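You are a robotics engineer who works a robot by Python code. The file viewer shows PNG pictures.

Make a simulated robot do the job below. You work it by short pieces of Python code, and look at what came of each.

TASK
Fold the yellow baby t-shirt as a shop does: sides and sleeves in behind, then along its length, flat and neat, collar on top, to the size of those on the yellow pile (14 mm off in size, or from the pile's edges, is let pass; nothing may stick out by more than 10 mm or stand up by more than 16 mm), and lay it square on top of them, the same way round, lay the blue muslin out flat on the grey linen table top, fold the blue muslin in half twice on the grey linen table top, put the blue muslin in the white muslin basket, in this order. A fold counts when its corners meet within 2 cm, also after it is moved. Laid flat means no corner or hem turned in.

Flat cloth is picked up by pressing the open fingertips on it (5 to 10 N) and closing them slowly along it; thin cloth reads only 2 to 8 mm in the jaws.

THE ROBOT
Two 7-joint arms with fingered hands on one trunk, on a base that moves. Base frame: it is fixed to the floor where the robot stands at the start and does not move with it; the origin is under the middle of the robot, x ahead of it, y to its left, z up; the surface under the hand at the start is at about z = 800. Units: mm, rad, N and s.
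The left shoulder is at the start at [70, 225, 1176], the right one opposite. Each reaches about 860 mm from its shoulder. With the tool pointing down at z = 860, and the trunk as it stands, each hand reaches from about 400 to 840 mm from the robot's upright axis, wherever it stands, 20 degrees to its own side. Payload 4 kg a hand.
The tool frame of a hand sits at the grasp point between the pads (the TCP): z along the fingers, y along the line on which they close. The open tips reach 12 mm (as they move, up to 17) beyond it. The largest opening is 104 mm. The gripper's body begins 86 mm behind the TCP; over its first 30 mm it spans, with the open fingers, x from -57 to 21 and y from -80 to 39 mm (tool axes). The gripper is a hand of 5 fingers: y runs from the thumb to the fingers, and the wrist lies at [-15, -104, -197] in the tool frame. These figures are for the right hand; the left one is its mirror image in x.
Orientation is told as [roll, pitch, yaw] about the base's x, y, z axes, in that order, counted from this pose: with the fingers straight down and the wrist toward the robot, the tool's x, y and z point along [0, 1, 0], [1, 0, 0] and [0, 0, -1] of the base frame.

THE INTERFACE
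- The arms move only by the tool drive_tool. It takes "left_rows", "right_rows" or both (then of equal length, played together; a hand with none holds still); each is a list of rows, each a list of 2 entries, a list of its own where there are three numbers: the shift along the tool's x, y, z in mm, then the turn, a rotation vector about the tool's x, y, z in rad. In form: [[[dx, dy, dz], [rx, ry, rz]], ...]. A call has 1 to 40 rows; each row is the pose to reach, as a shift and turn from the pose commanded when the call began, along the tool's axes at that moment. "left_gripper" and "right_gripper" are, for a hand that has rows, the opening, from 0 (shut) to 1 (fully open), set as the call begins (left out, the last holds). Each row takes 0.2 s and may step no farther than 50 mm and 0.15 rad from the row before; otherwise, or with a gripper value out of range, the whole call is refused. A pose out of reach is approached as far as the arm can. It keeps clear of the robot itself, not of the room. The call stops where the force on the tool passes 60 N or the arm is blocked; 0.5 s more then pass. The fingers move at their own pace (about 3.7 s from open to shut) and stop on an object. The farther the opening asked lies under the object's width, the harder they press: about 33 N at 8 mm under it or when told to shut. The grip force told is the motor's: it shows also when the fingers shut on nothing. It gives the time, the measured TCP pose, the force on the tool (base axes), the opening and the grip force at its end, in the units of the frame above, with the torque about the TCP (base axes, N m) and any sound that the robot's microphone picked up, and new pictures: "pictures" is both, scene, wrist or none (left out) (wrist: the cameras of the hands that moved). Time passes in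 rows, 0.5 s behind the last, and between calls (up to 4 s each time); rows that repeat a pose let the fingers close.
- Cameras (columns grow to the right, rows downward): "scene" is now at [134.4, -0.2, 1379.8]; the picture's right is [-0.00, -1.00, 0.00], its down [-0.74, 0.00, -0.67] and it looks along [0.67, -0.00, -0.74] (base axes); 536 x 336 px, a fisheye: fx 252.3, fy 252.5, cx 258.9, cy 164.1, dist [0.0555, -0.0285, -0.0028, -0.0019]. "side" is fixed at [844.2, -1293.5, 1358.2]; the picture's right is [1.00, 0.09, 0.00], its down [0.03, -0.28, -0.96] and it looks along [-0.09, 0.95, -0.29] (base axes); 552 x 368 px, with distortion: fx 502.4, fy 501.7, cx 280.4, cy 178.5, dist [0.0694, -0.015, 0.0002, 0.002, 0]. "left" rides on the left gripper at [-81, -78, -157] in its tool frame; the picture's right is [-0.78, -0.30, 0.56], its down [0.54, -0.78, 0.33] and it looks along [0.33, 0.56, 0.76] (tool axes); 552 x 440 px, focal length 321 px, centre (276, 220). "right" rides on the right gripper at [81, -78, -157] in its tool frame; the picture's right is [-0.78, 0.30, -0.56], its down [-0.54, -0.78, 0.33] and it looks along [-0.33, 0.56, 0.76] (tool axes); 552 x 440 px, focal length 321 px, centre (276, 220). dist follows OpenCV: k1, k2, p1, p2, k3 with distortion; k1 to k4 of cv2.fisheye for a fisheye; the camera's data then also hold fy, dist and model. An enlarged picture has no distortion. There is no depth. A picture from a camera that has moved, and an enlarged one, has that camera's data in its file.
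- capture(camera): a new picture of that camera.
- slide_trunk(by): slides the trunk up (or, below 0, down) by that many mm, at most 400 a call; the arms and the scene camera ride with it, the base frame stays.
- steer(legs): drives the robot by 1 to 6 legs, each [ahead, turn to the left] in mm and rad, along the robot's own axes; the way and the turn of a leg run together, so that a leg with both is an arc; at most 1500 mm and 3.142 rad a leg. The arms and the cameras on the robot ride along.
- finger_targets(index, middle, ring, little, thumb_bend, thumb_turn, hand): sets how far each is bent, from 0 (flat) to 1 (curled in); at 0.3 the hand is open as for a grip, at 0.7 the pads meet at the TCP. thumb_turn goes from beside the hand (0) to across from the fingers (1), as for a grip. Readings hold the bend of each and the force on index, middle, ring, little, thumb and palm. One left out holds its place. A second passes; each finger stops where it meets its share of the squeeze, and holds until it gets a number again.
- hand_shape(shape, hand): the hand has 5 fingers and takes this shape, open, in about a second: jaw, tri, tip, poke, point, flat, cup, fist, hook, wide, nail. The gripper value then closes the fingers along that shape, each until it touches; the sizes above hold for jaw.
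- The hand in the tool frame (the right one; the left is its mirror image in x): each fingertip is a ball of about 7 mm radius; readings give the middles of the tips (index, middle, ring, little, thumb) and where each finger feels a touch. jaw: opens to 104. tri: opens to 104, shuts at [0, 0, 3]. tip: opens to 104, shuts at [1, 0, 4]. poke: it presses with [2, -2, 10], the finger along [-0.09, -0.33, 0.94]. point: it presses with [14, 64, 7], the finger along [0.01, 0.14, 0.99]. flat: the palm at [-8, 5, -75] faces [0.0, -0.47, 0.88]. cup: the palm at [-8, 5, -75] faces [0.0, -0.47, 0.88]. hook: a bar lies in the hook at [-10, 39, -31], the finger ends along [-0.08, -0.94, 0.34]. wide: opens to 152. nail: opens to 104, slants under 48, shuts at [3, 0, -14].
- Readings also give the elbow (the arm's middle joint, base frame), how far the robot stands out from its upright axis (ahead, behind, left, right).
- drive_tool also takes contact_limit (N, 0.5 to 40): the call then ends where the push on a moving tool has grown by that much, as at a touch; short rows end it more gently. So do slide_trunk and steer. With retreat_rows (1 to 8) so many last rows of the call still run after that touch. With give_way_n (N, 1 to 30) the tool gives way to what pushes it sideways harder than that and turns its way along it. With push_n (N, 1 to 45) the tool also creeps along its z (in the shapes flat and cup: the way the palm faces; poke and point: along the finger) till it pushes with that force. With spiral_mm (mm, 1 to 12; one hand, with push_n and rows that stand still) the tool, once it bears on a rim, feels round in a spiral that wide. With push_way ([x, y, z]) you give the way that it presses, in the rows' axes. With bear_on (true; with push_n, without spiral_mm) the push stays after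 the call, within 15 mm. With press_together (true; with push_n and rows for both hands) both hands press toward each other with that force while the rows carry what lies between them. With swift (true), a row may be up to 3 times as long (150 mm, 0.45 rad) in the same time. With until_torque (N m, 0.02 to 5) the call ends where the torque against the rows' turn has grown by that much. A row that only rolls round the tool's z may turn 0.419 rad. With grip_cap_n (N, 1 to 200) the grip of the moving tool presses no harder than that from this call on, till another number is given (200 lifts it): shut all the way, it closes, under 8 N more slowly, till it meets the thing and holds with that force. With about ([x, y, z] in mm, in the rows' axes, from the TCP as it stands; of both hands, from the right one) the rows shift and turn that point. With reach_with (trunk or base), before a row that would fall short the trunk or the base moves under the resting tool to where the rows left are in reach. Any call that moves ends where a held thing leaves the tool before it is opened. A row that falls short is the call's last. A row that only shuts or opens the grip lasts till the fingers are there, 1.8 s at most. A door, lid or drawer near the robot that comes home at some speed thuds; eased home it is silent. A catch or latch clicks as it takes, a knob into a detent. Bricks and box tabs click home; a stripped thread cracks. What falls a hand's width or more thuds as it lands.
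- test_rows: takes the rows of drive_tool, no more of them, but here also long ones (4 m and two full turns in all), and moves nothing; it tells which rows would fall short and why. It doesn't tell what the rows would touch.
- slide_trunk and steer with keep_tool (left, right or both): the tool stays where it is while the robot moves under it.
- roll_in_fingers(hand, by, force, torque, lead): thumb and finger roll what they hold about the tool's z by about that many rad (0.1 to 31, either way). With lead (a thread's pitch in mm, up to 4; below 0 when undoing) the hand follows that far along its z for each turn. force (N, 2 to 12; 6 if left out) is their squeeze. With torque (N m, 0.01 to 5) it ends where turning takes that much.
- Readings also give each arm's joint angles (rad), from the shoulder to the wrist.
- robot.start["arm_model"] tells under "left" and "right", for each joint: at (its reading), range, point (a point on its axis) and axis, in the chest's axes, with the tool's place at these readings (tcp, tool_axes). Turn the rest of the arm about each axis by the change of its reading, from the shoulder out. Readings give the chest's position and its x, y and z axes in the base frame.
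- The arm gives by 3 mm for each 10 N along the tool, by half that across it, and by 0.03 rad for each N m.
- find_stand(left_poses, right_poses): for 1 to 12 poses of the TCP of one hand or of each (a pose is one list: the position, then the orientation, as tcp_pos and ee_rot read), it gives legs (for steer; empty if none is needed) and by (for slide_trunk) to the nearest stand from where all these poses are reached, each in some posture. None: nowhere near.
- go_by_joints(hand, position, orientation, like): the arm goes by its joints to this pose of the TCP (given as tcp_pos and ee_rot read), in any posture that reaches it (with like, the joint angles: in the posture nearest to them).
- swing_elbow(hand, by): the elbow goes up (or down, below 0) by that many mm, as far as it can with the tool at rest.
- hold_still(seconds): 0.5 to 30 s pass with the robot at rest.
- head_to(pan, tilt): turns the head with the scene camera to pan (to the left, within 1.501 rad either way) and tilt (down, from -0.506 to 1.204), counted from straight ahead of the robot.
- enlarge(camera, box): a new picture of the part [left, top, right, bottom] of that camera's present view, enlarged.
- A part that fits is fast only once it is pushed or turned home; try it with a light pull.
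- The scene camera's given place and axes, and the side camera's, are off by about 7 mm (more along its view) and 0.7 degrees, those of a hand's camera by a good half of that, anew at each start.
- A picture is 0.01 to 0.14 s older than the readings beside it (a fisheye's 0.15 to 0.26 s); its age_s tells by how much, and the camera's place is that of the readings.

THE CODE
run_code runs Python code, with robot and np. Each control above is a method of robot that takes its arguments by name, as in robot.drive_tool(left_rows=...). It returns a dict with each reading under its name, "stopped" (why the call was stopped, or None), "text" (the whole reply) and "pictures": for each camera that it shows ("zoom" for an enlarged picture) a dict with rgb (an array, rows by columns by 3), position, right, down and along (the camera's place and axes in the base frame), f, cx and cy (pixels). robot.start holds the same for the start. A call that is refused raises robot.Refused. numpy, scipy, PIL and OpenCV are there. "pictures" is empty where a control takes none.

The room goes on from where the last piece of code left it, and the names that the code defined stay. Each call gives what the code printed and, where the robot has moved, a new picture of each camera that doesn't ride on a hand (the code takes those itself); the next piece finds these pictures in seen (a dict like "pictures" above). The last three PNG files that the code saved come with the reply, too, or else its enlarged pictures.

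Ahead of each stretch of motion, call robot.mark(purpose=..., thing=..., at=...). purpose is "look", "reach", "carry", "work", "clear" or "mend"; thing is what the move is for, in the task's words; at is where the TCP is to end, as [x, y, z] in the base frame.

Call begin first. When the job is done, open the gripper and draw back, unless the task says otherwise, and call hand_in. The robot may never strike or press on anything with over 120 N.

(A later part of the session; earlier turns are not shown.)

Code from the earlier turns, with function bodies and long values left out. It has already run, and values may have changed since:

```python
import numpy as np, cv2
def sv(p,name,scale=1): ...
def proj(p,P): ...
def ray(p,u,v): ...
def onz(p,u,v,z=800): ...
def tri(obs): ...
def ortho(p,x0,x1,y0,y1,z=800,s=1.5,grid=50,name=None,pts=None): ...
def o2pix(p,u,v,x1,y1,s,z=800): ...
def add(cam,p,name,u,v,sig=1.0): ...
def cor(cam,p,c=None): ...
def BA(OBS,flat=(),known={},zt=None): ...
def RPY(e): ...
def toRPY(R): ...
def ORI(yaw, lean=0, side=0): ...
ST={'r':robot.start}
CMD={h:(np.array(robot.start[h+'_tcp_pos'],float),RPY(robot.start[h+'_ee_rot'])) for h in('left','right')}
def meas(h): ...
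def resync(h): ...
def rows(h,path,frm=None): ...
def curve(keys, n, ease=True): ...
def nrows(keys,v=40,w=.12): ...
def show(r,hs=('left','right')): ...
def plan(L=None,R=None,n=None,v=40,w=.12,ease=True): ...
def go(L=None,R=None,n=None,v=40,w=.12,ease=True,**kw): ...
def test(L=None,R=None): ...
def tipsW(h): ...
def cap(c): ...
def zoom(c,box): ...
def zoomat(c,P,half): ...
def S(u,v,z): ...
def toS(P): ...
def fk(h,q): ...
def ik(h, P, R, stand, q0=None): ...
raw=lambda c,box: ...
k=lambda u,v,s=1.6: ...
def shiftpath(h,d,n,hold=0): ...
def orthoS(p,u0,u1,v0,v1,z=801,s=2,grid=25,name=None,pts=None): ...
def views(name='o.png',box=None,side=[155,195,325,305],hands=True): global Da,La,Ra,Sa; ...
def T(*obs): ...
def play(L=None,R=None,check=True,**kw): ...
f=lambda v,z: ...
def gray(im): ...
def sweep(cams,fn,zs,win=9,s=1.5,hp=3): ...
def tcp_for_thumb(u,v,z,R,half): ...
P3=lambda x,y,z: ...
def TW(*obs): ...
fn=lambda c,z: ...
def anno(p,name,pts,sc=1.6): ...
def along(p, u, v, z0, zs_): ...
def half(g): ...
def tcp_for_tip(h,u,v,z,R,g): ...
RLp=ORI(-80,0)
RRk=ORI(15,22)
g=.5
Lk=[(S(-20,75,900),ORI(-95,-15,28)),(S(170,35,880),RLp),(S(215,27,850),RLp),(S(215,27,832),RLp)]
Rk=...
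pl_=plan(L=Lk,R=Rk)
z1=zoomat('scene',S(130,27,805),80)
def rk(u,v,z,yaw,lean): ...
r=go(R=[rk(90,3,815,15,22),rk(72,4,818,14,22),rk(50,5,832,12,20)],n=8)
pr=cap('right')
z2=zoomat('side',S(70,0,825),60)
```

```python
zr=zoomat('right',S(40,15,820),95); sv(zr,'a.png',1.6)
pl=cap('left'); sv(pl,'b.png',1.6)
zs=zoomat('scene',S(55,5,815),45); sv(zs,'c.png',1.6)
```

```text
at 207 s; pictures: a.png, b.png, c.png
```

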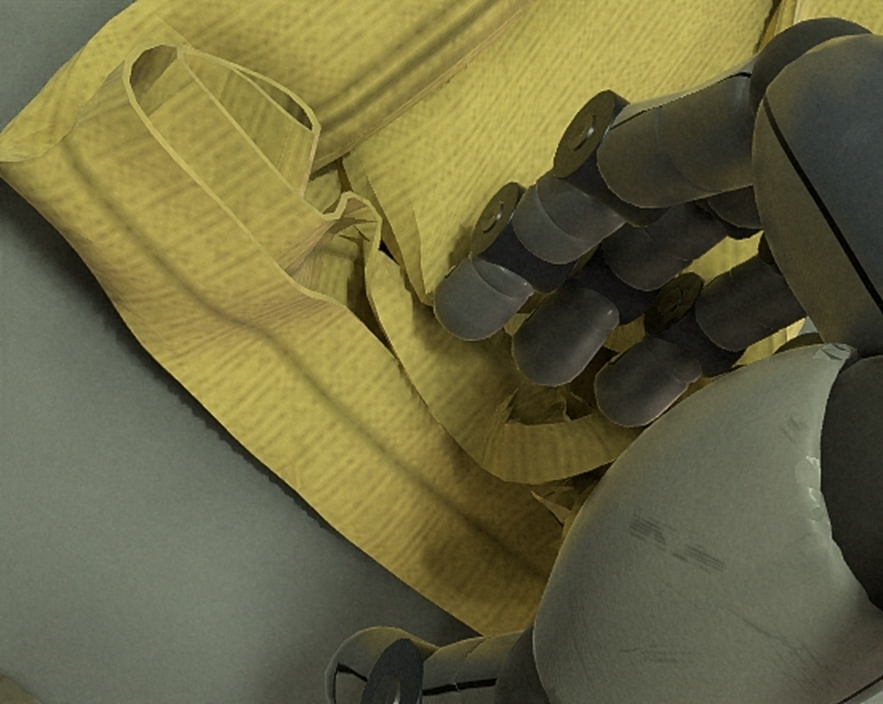

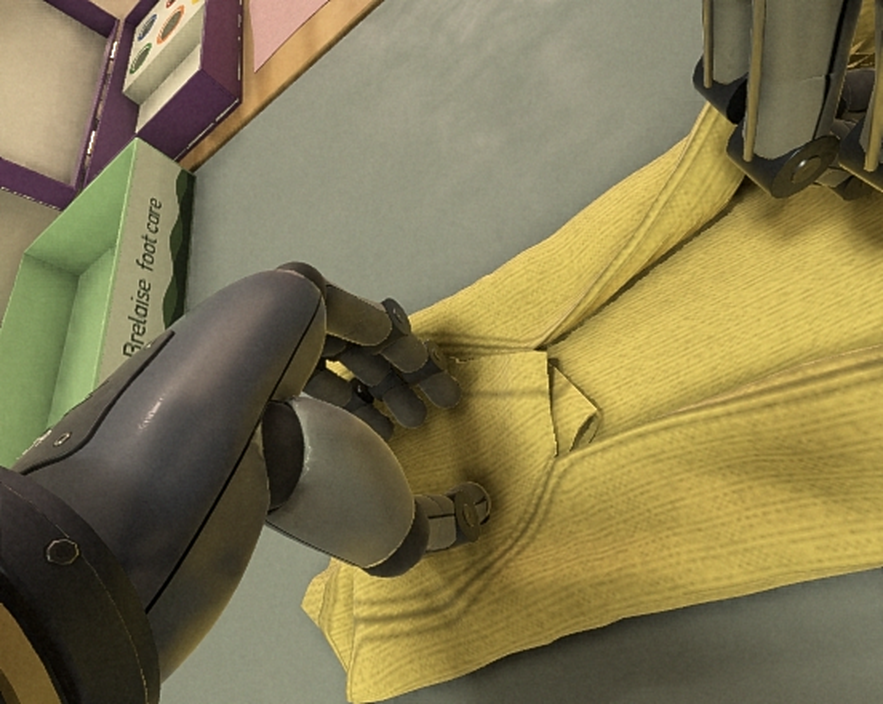

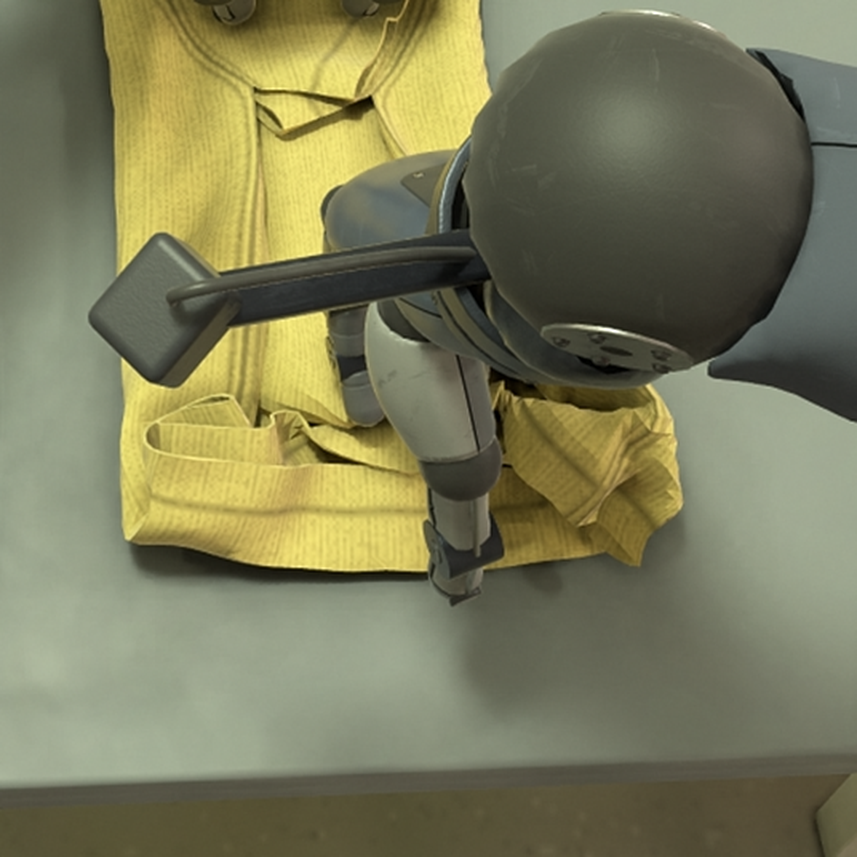

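```python
r=go(R=[rk(48,7,817,10,20),rk(30,8,815,8,19),rk(10,9,817,6,18),rk(-8,10,818,5,16),rk(-25,10,816,5,14)],n=12); show(r)
pr=cap('right'); sv(pr,'b.png',1.6)
z2=zoomat('side',S(50,0,825),60); sv(z2,'c.png',1.6)
zs=zoomat('scene',S(55,5,815),50); sv(zs,'a.png',1.6)
```

```text
t 210.3 stopped None
  right [398.6, -85.7, 829.4] [-0.    0.24  0.08] F [4.6, -0.2, 0.8] w 51.8 g 0.1 ff [0.1, 0.0, 0.1, 0.0, 0.1, 0.0]
t 210.3 stopped None
  left [668.7, -70.0, 816.9] [-0.   0.  -1.4] F [-1.7, -1.0, 5.1] w 23.1 g 1.2 ff [0.1, 0.0, 0.0, 0.0, 0.2, 0.0]
  right [398.6, -85.7, 829.4] [-0.    0.24  0.08] F [4.6, -0.2, 0.8] w 51.8 g 0.1 ff [0.1, 0.0, 0.1, 0.0, 0.1, 0.0]
at 211 s; pictures: scene, side, b.png, c.png, a.png
```

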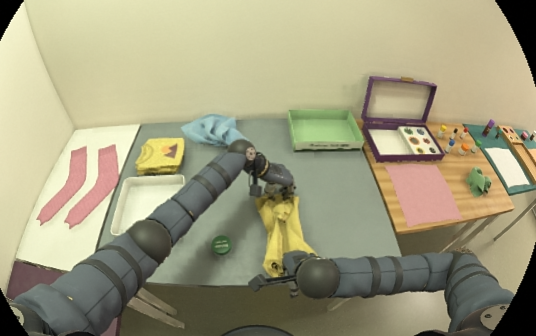

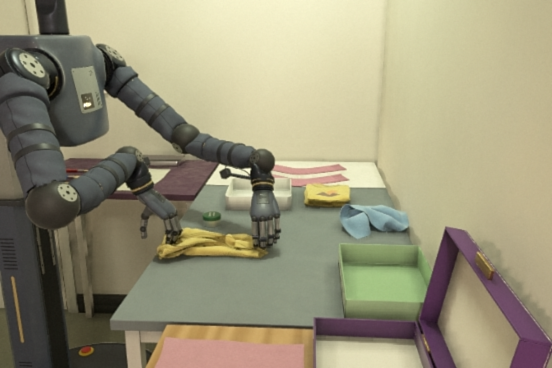

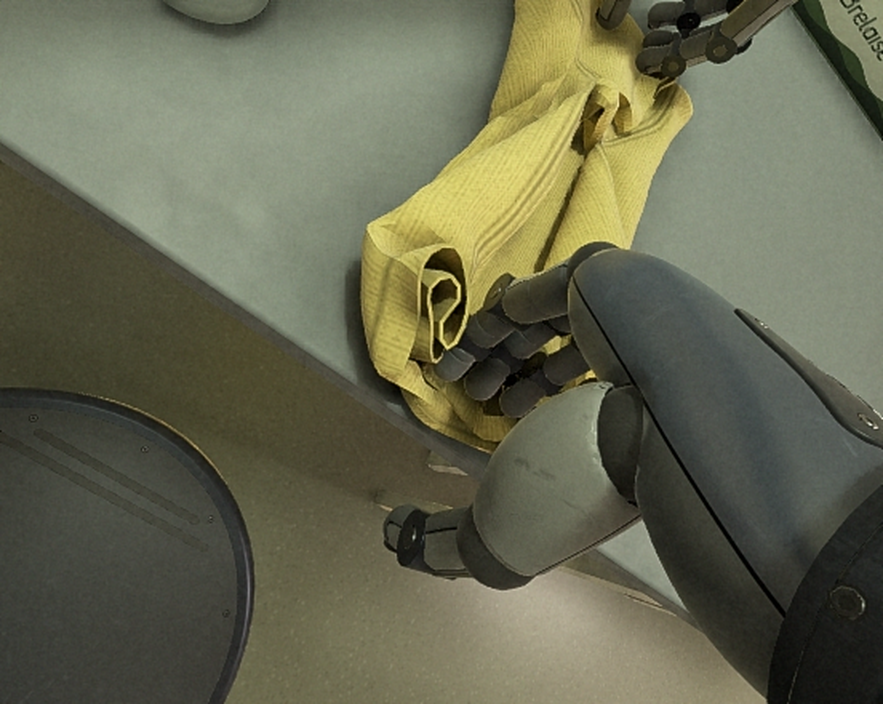

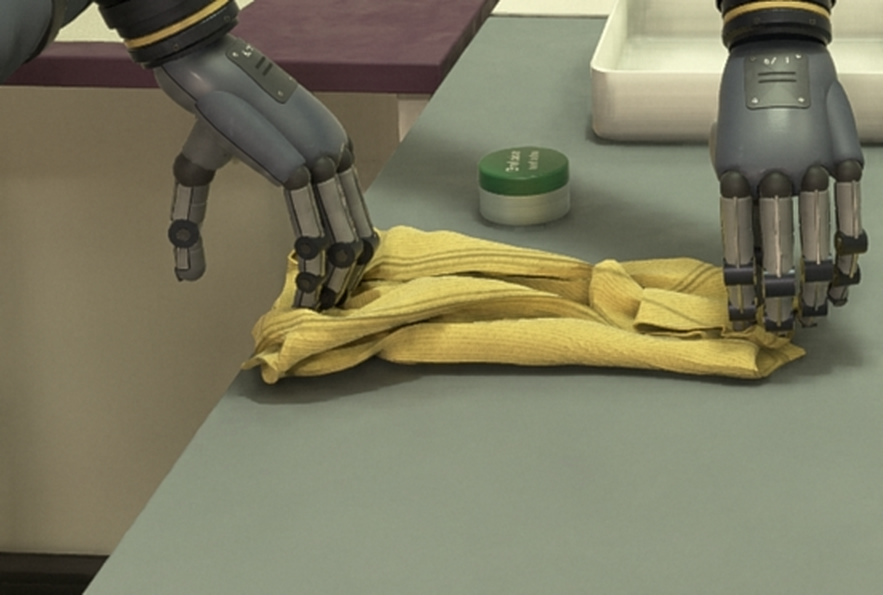

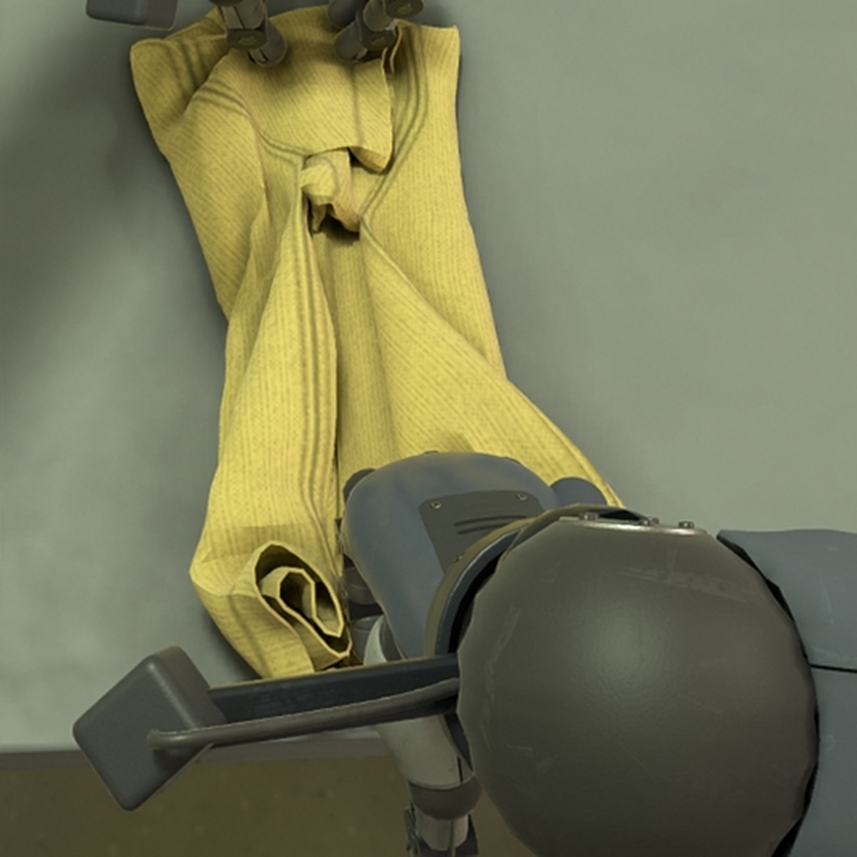

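```python
r=go(L=[(S(215,27,813),RLp)],R=[rk(-22,10,826,5,12)],n=3); show(r)
r=go(R=[rk(-32,10,831,5,10),rk(-55,10,830,6,5),rk(-75,8,828,8,0)],n=8); show(r)
pr=cap('right'); sv(pr,'b.png',1.6)
z2=zoomat('side',S(30,0,825),65); sv(z2,'c.png',1.6)
zs=zoomat('scene',S(55,5,815),55); sv(zs,'a.png',1.6)
```

```text
t 211.7 stopped None
  left [668.7, -70.2, 816.3] [ 0.  -0.  -1.4] F [-1.2, -1.2, 6.9] w 22.8 g 1.0 ff [0.0, 0.0, 0.0, 0.0, 0.0, 0.1]
  right [400.7, -86.0, 837.9] [-0.    0.21  0.08] F [2.0, -0.5, 0.1] w 52.5 g 0.1 ff [0.0, 0.1, 0.0, 0.0, 0.0, 0.0]
t 211.7 stopped None
  left [668.7, -70.2, 816.3] [ 0.  -0.  -1.4] F [-1.2, -1.2, 6.9] w 22.8 g 1.0 ff [0.0, 0.0, 0.0, 0.0, 0.0, 0.1]
  right [400.7, -86.0, 837.9] [-0.    0.21  0.08] F [2.0, -0.5, 0.1] w 52.5 g 0.1 ff [0.0, 0.1, 0.0, 0.0, 0.0, 0.0]
t 214.0 stopped None
  right [345.9, -91.1, 832.6] [-0.    0.    0.14] F [1.4, 0.3, 0.5] w 51.4 g 0.0 ff [0.1, 0.0, 0.1, 0.0, 0.0, 0.1]
t 214.0 stopped None
  left [669.2, -69.2, 813.6] [ 0.   0.  -1.4] F [0.9, -1.0, 1.8] w 33.2 g 0.0 ff [0.1, 0.0, 0.0, 0.0, 0.0, 0.0]
  right [345.9, -91.1, 832.6] [-0.    0.    0.14] F [1.4, 0.3, 0.5] w 51.4 g 0.0 ff [0.1, 0.0, 0.1, 0.0, 0.0, 0.1]
at 216 s; pictures: scene, side, b.png, c.png, a.png
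```

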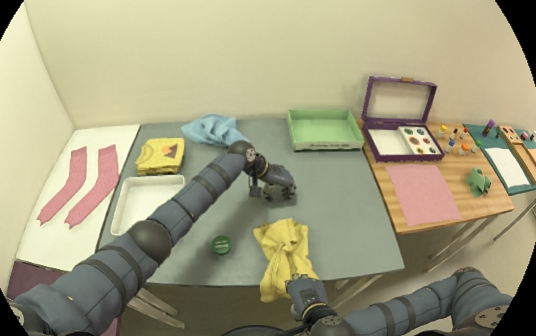

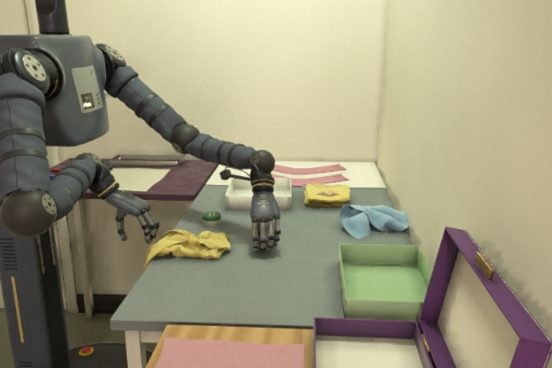

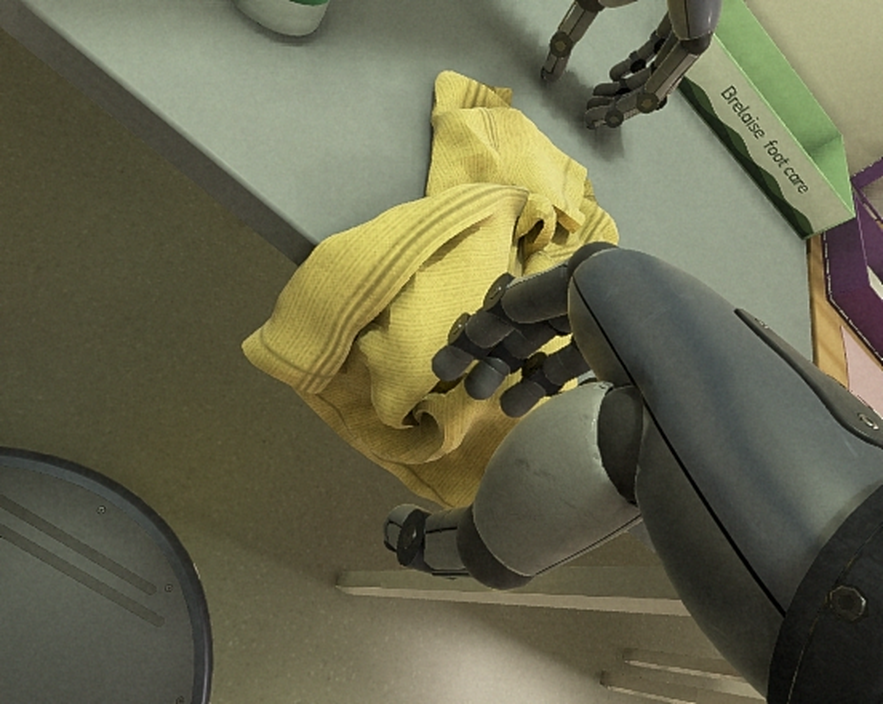

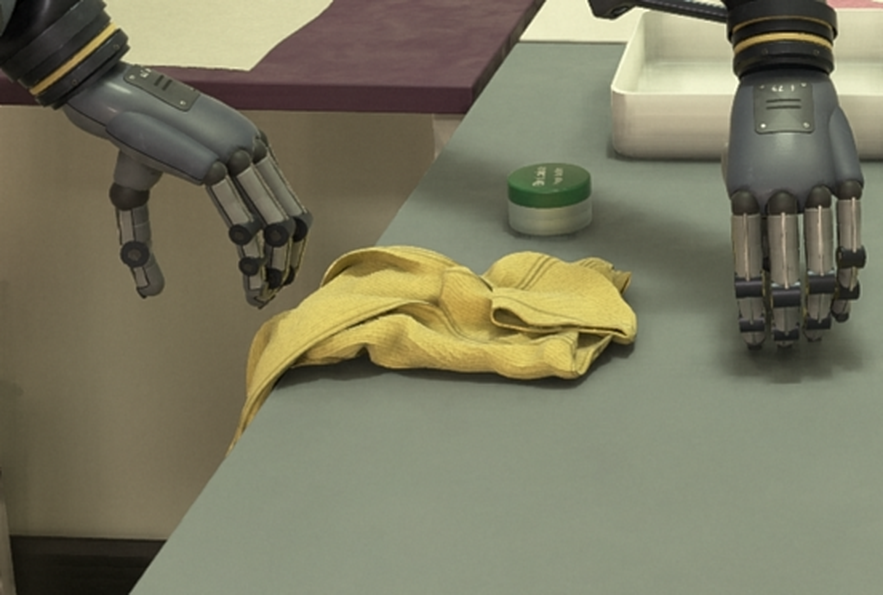

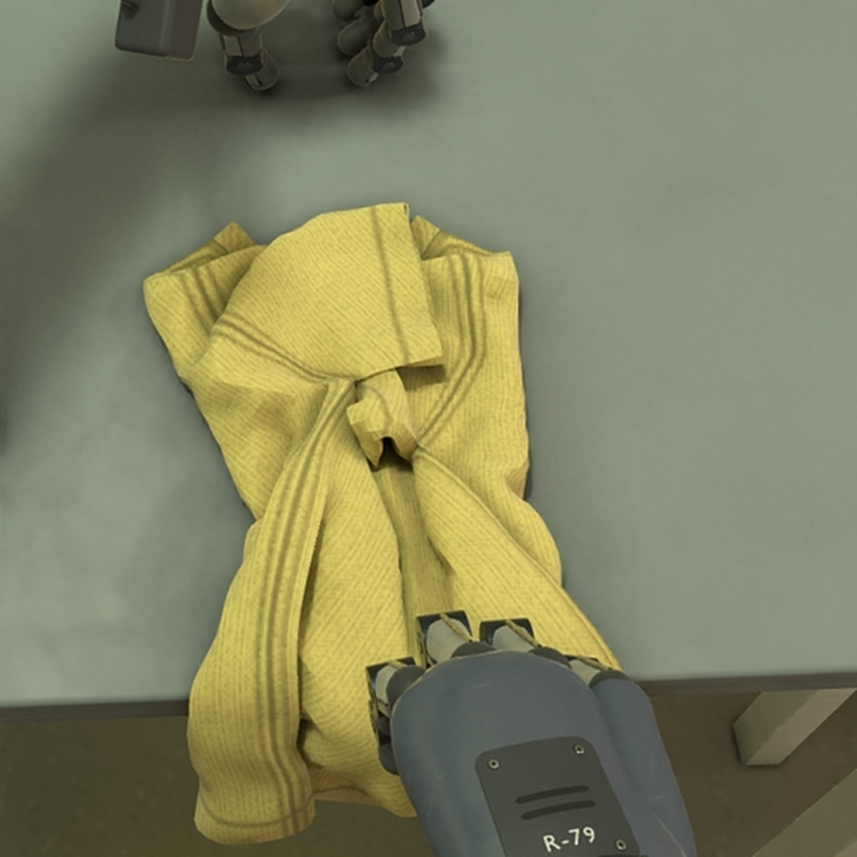

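```python
zs=zoomat('scene',S(55,15,815),48); orthoS(zs,-100,200,-110,160,z=812,s=3.2,name='a.png')
pl=zoomat('left',S(90,20,815),150); sv(pl,'b.png',1.6)
zd=zoomat('side',S(70,20,815),46); sv(zd,'c.png',1.6)
```

```text
at 216 s; pictures: a.png, b.png, c.png
```

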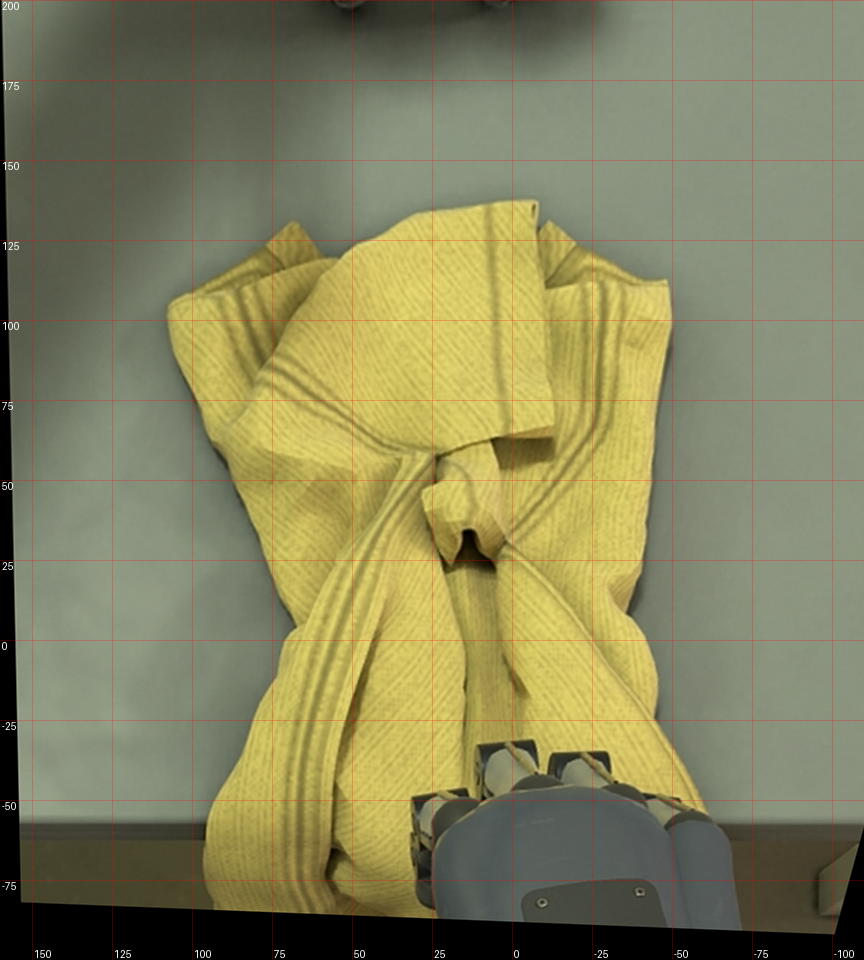

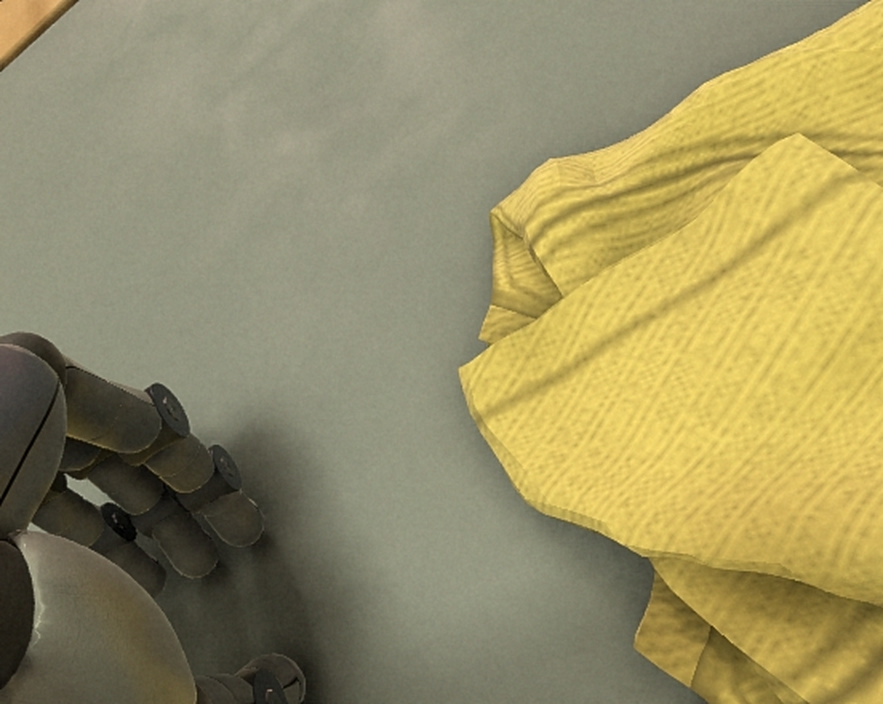

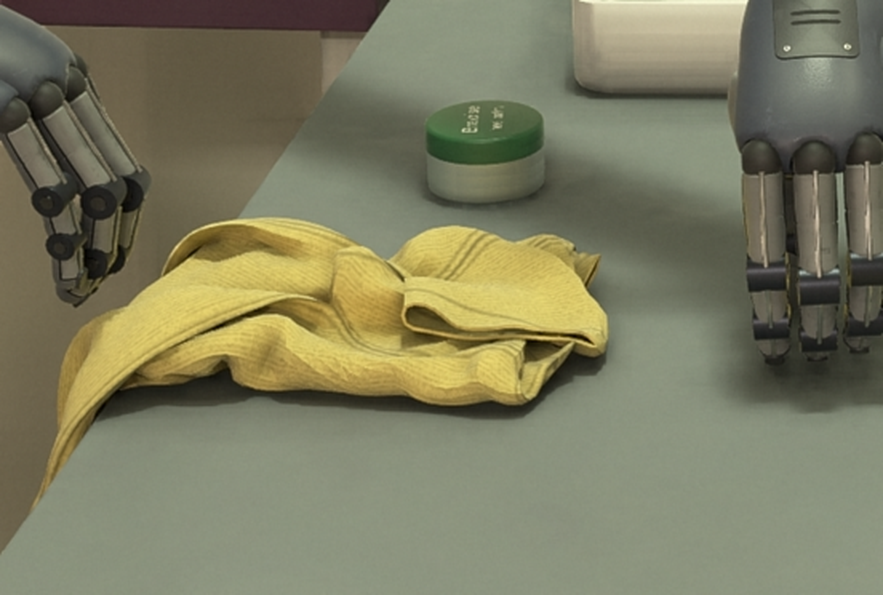

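```python
def ps_(p,u,v,z): 
    a=proj(p,S(u,v,z)); return (p,a[0],a[1],1)
print('A',T(ps_(zs,137,-7,812),(pl,460,368,1.6)))
print('B',T(ps_(zs,65,-12.5,812),(pl,797,134,1.6)))
print('Rsh',T(ps_(zs,112,-48,812),(pl,492,210,1.6)))
print('Rcol',T(ps_(zs,130,-11,812),(pl,479,340,1.6)))
print('A side',T(ps_(zs,137,-7,812),(zd,604,348,1.6)))
print('B side',T(ps_(zs,65,-12.5,812),(zd,404,305,1.6)))
import matplotlib; matplotlib.use('Agg'); import matplotlib.pyplot as plt
def hmap(cams,u0,u1,v0,v1,zs_=np.arange(798,850,1.5),name='h.png',win=7,s=2,thr=.25):
    Z,sc=sweep(cams,lambda c,z:orthoS(c,u0,u1,v0,v1,z=z,s=s,grid=0),zs_,win=win,s=s)
    Zm=np.where(sc>thr,Z,np.nan)
    plt.figure(figsize=(9,8)); plt.imshow(Zm,extent=[v1,v0,u0,u1],cmap='turbo',vmin=min(zs_),vmax=max(zs_)); plt.colorbar(); plt.grid(alpha=.3); plt.tight_layout(); plt.savefig(name,dpi=90); plt.close()
    return Zm
Z=hmap([zs,pl],0,160,-70,120)
```

```text
A (array([138.1,  -7.6, 810.7]), array([0.4, 0.4]))
B (array([ 60.3, -11.2, 824.2]), array([1.1, 1.1]))
Rsh (array([114.7, -49.4, 807.5]), array([0.4, 0.4]))
Rcol (array([131. , -11.6, 811.3]), array([0.7, 0.7]))
A side (array([141.5,  -7.5, 807. ]), array([1.6, 1.6]))
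B side (array([ 61.1,  -9.7, 824.5]), array([1.7, 1.7]))
Traceback (most recent call last):
  File "code93", line 9, in <module>
    import matplotlib; matplotlib.use('Agg'); import matplotlib.pyplot as plt
    ^^^^^^^^^^^^^^^^^
ModuleNotFoundError: No module named 'matplotlib'
at 216 s; pictures: none, as the robot has not moved
```

```python
def lk(u,v,z,yaw,lean,g_,side=0): R=ORI(yaw,lean,side); return (tcp_for_tip('left',u,v,z,R,g_),R)
def rk(u,v,z,yaw,lean,g_,side=0): R=ORI(yaw,lean,side); return (tcp_for_tip('right',u,v,z,R,g_),R)
resync('left')
Lk=[(S(205,28,850),ORI(-65,5)),lk(170,24,850,-12,28,.3),lk(156,22,825,-8,30,.3),lk(154,22,812,-8,30,.3)]
Rk=[(S(-100,-20,880),ORI(15,-5)),(S(20,-190,900),ORI(45,-5)),(S(60,-200,900),ORI(50,0))]
pl_=plan(L=Lk,R=Rk); t=test(pl_['L'],pl_['R']); print(len(pl_['L']))
```

```text
right hand would fall short: row 2, 3, 4, 5, 6, 7, 8, 9, 10, 11 (row 2: the arm would meet the robot's body; short by 19.0 mm and 0.035 rad; another posture of the arm reaches the last pose; with reach_with the robot looks for a place from which the rows are in reach)
left fingertips at the last pose, as now bent (base frame): [[608.0, -93.0, 814.0], [610.0, -76.0, 813.0], [614.0, -60.0, 815.0], [624.0, -46.0, 825.0], [570.0, -82.0, 837.0]]
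right fingertips at the last pose, as now bent (base frame): [[539.0, -272.0, 897.0], [552.0, -283.0, 897.0], [565.0, -294.0, 901.0], [577.0, -302.0, 913.0], [500.0, -327.0, 898.0]]
16
at 216 s; pictures: scene, side
```

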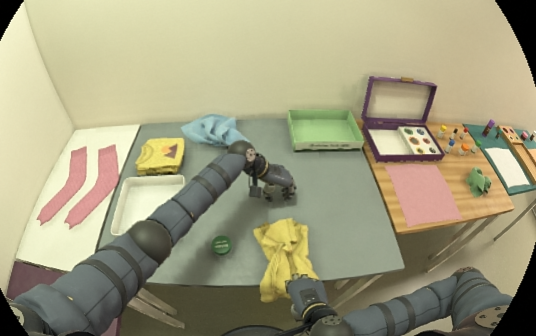

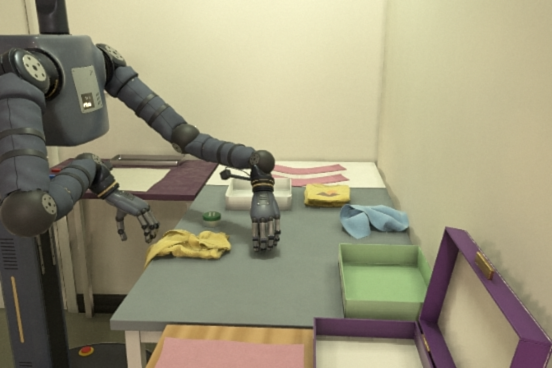

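```python
Rk=[(S(-105,-30,848),ORI(15,-12)),(S(-70,-140,862),ORI(30,-15)),(S(60,-200,890),ORI(50,-5))]
pl_=plan(L=Lk,R=Rk)
robot.mark(purpose='mend',thing='yellow baby t-shirt',at=list(map(float,Lk[-1][0])))
r=play(**pl_,lg=.3,rg=.3); show(r)
print([ (np.round(toS(p),0),round(p[2])) for p in tipsW('left')])
pl=zoomat('left',S(125,20,815),120); sv(pl,'b.png',1.6)
zd=zoomat('side',S(100,20,820),46); sv(zd,'c.png',1.6)
```

```text
t 219.8 stopped None
  left [591.1, -84.6, 827.5] [ 0.    0.52 -0.14] F [0.6, 0.3, 0.0] w 33.9 g 0.1 ff [0.0, 0.0, 0.0, 0.0, 0.0, 0.0]
  right [522.3, -301.4, 891.3] [-0.   -0.09  0.87] F [0.6, 0.0, 0.5] w 31.1 g 0.0 ff [0.0, 0.0, 0.0, 0.1, 0.0, 0.0]
t 219.8 stopped None
  left [591.1, -84.6, 827.5] [ 0.    0.52 -0.14] F [0.6, 0.3, 0.0] w 33.9 g 0.1 ff [0.0, 0.0, 0.0, 0.0, 0.0, 0.0]
  right [522.3, -301.4, 891.3] [-0.   -0.09  0.87] F [0.6, 0.0, 0.5] w 31.1 g 0.0 ff [0.0, 0.0, 0.0, 0.1, 0.0, 0.0]
[(array([153.,   5.]), 813), (array([154.,  21.]), 813), (array([159.,  38.]), 815), (array([170.,  51.]), 825), (array([114.,  18.]), 837)]
at 220 s; pictures: scene, side, b.png, c.png
```

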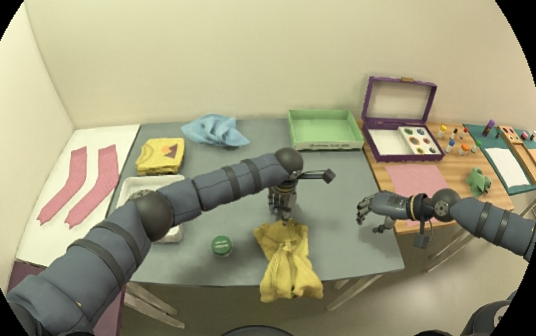

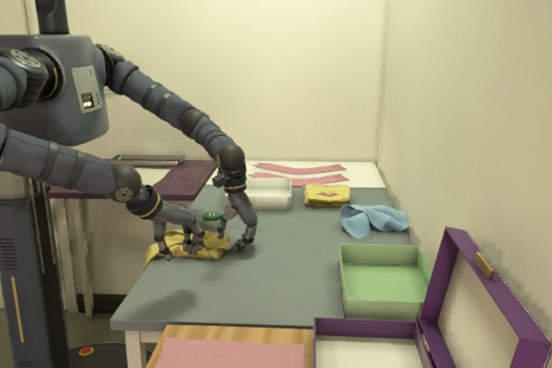

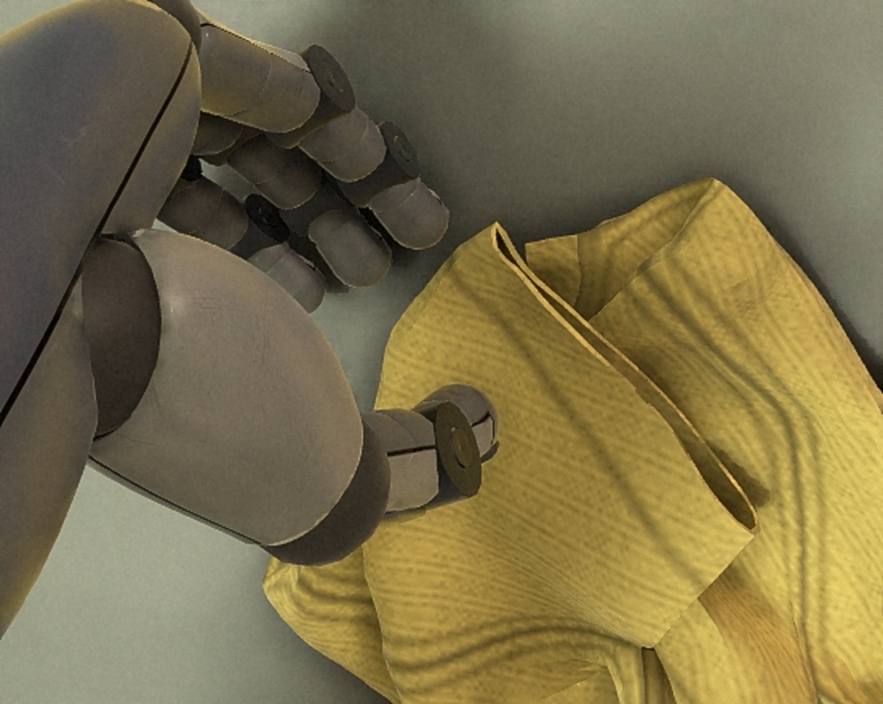

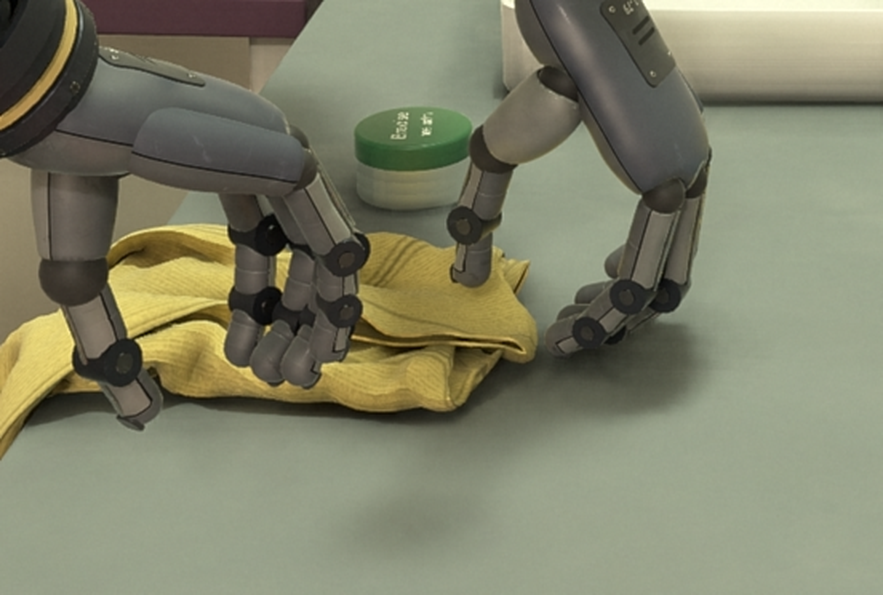

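```python
Rl=CMD['left'][1]; p0=CMD['left'][0]; p1=tcp_for_tip('left',128,22,809.5,Rl,0)
path=[]
for i in range(8):
    a=min(1,(i+1)/6); p=p0+(p1-p0)*a; p[2]=p0[2]-4+(p1[2]-p0[2]+4)*a; path.append((p,Rl))
r=play(L=path,lg=0,grip_cap_n=12); show(r,('left',))
r=go(L=[(p1+np.array([10,8,25]),ORI(-10,24))],n=4); show(r,('left',))
pl=zoomat('left',S(125,20,835),150); sv(pl,'b.png',1.6)
zs=zoomat('scene',S(55,15,815),55); sv(zs,'a.png',1.6)
zd=zoomat('side',S(100,20,820),46); sv(zd,'c.png',1.6)
```

```text
t 221.9 stopped None
  left [578.5, -87.7, 817.2] [-0.    0.52 -0.14] F [2.3, 0.4, 0.7] w 0.0 g 11.9 ff [0.0, 0.0, 0.0, 0.0, 0.0, 0.0]
t 221.9 stopped None
  left [578.5, -87.7, 817.2] [-0.    0.52 -0.14] F [2.3, 0.4, 0.7] w 0.0 g 11.9 ff [0.0, 0.0, 0.0, 0.0, 0.0, 0.0]
t 223.2 stopped None
  left [588.0, -80.0, 842.3] [-0.    0.42 -0.17] F [0.8, 0.5, -0.6] w 0.0 g 12.0 ff [0.0, 0.0, 0.1, 0.0, 0.1, 0.0]
t 223.2 stopped None
  left [588.0, -80.0, 842.3] [-0.    0.42 -0.17] F [0.8, 0.5, -0.6] w 0.0 g 12.0 ff [0.0, 0.0, 0.1, 0.0, 0.1, 0.0]
at 223 s; pictures: scene, side, b.png, a.png, c.png
```

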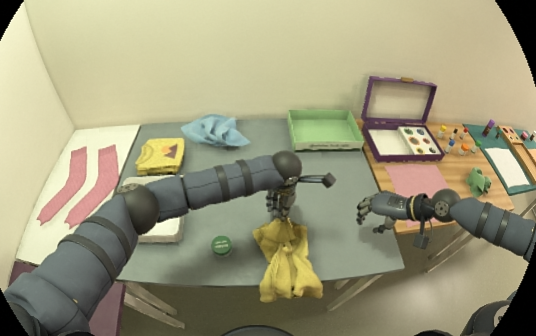

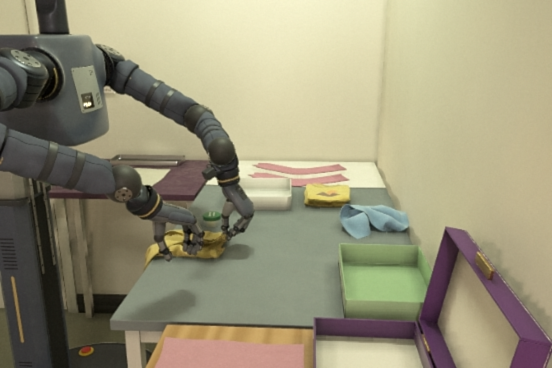

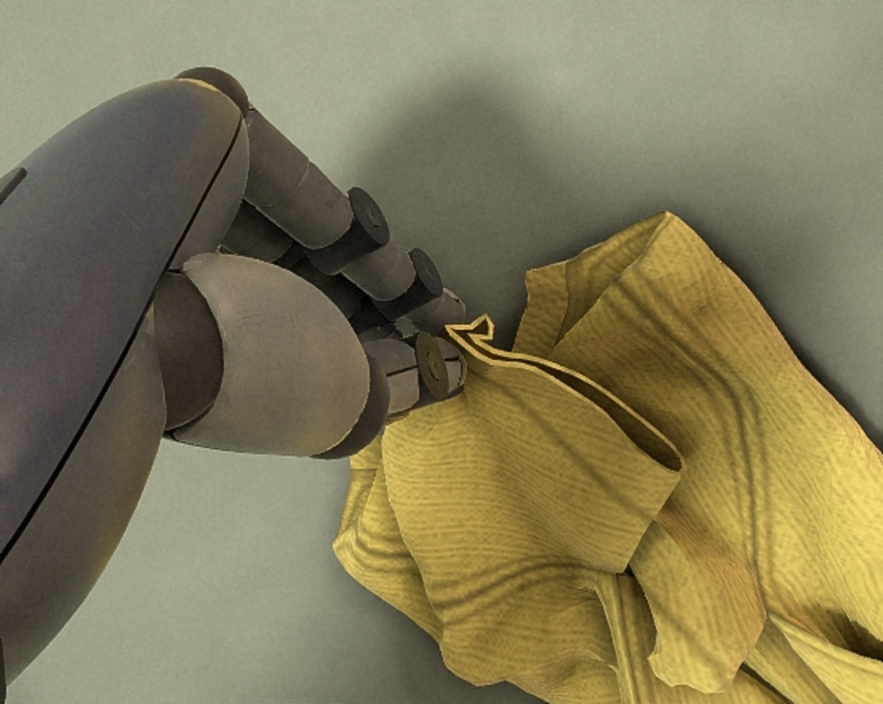

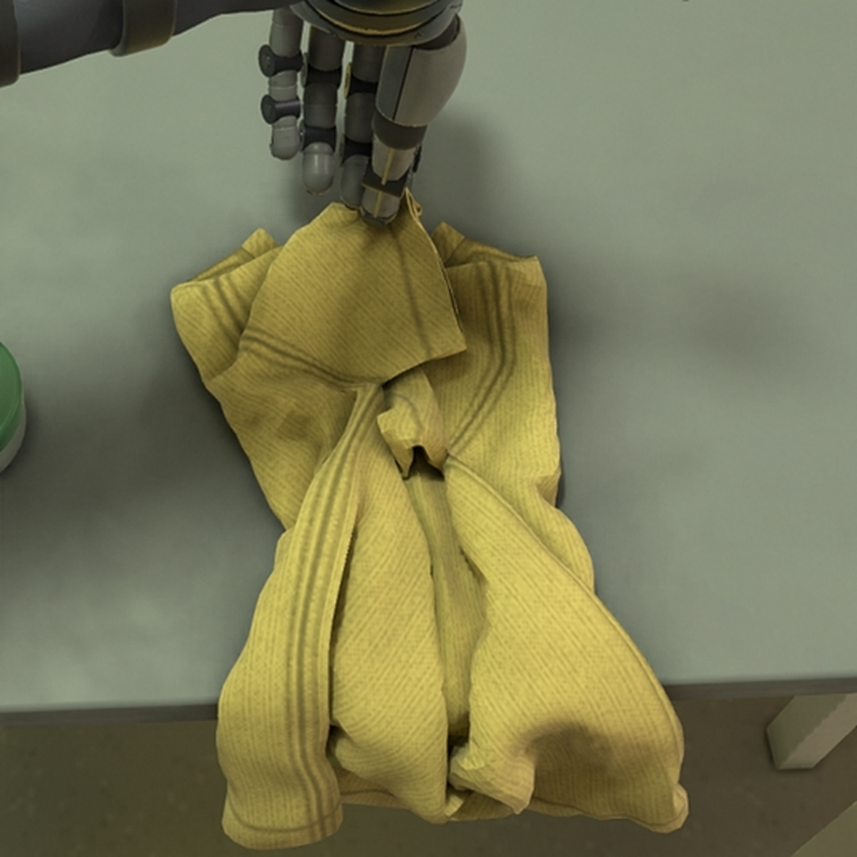

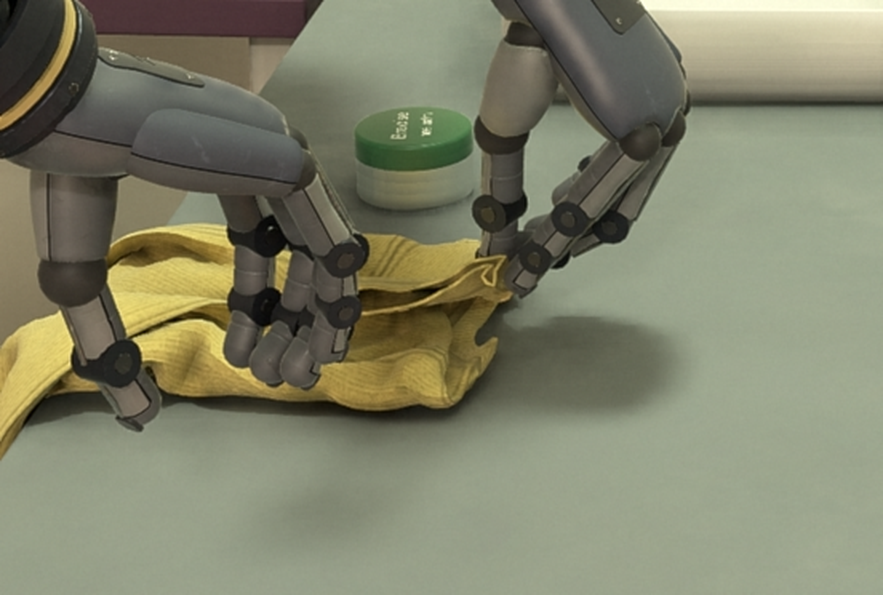

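```python
Lk=[(S(135,55,885),ORI(-12,18)),(S(135,120,905),ORI(-15,12)),(S(140,185,885),ORI(-20,10))]
robot.mark(purpose='mend',thing='yellow baby t-shirt',at=list(map(float,Lk[-1][0])))
r=go(L=Lk,n=12); show(r,('left',))
zs=zoomat('scene',S(55,55,815),70); sv(zs,'a.png',1.6)
pr=cap('right'); sv(pr,'b.png',1.6)
zd=zoomat('side',S(80,20,830),50); sv(zd,'c.png',1.6)
```

```text
t 226.1 stopped None
  left [590.0, 86.4, 885.5] [-0.    0.17 -0.35] F [1.5, -2.3, 1.9] w 0.0 g 11.8 ff [0.1, 0.0, 0.0, 0.0, 0.0, 0.0]
t 226.1 stopped None
  left [590.0, 86.4, 885.5] [-0.    0.17 -0.35] F [1.5, -2.3, 1.9] w 0.0 g 11.8 ff [0.1, 0.0, 0.0, 0.0, 0.0, 0.0]
at 227 s; pictures: scene, side, a.png, b.png, c.png
```

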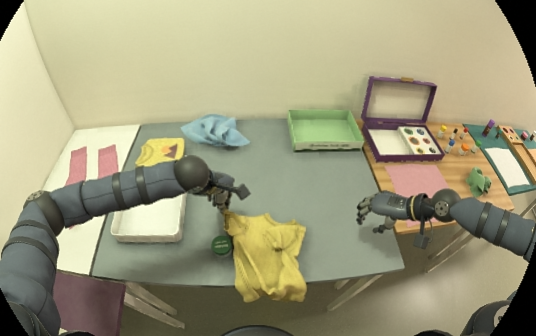

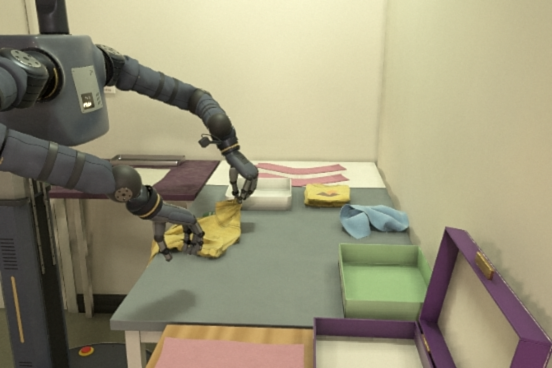

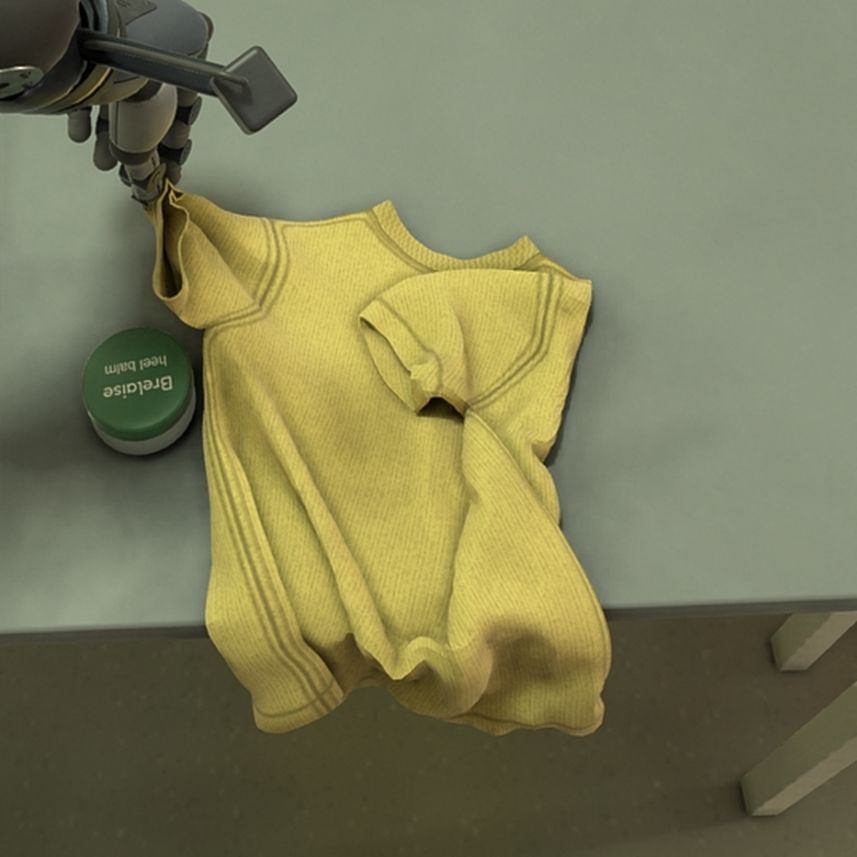

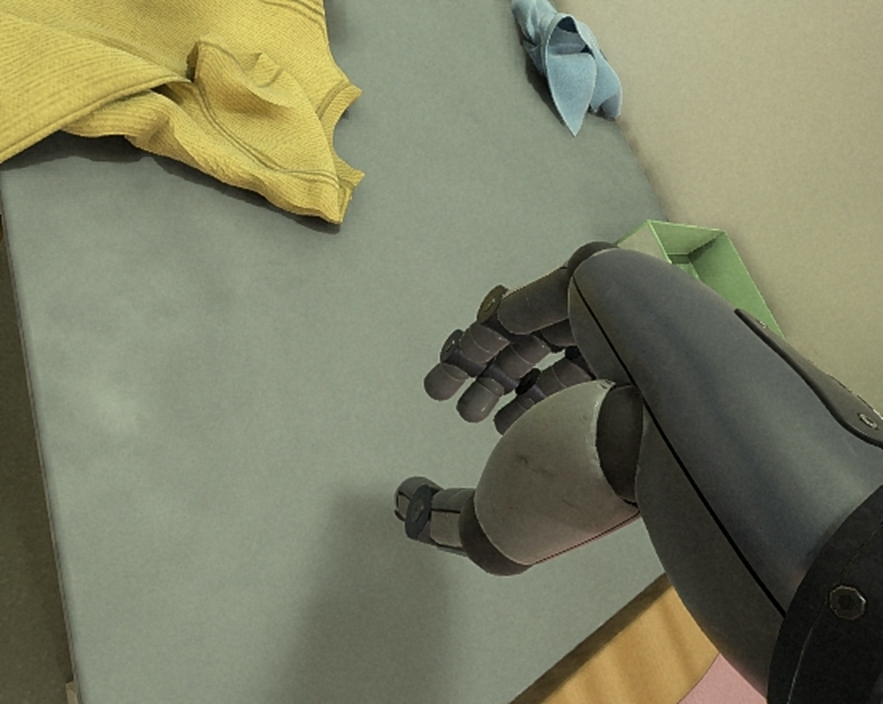

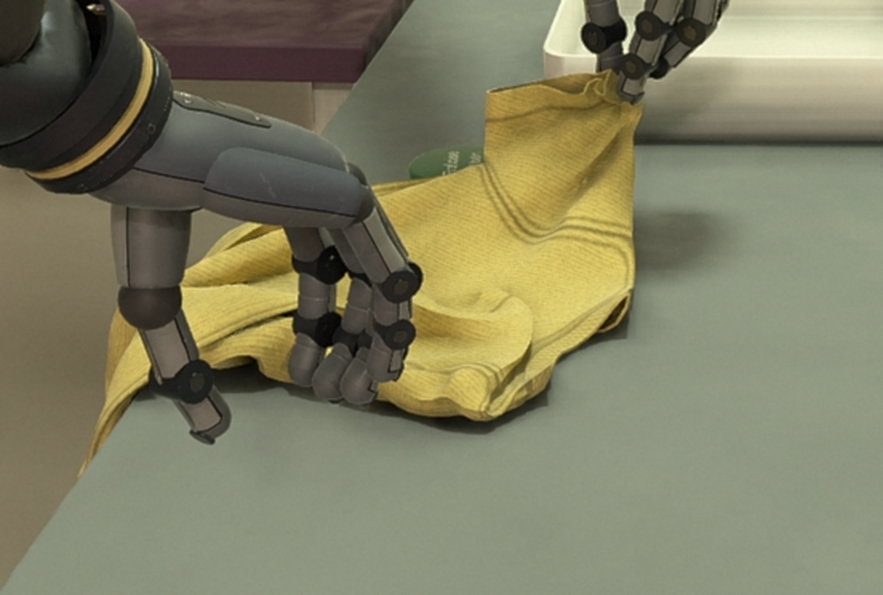

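```python
zs=zoomat('scene',S(80,30,815),36); orthoS(zs,0,170,-70,120,z=815,s=4.5,name='a.png')
zl=zoomat('left',S(85,30,815),80); sv(zl,'b.png',1.6)
zr=zoomat('right',S(85,30,815),70); sv(zr,'c.png',1.6)
```

```text
at 227 s; pictures: a.png, b.png, c.png
```

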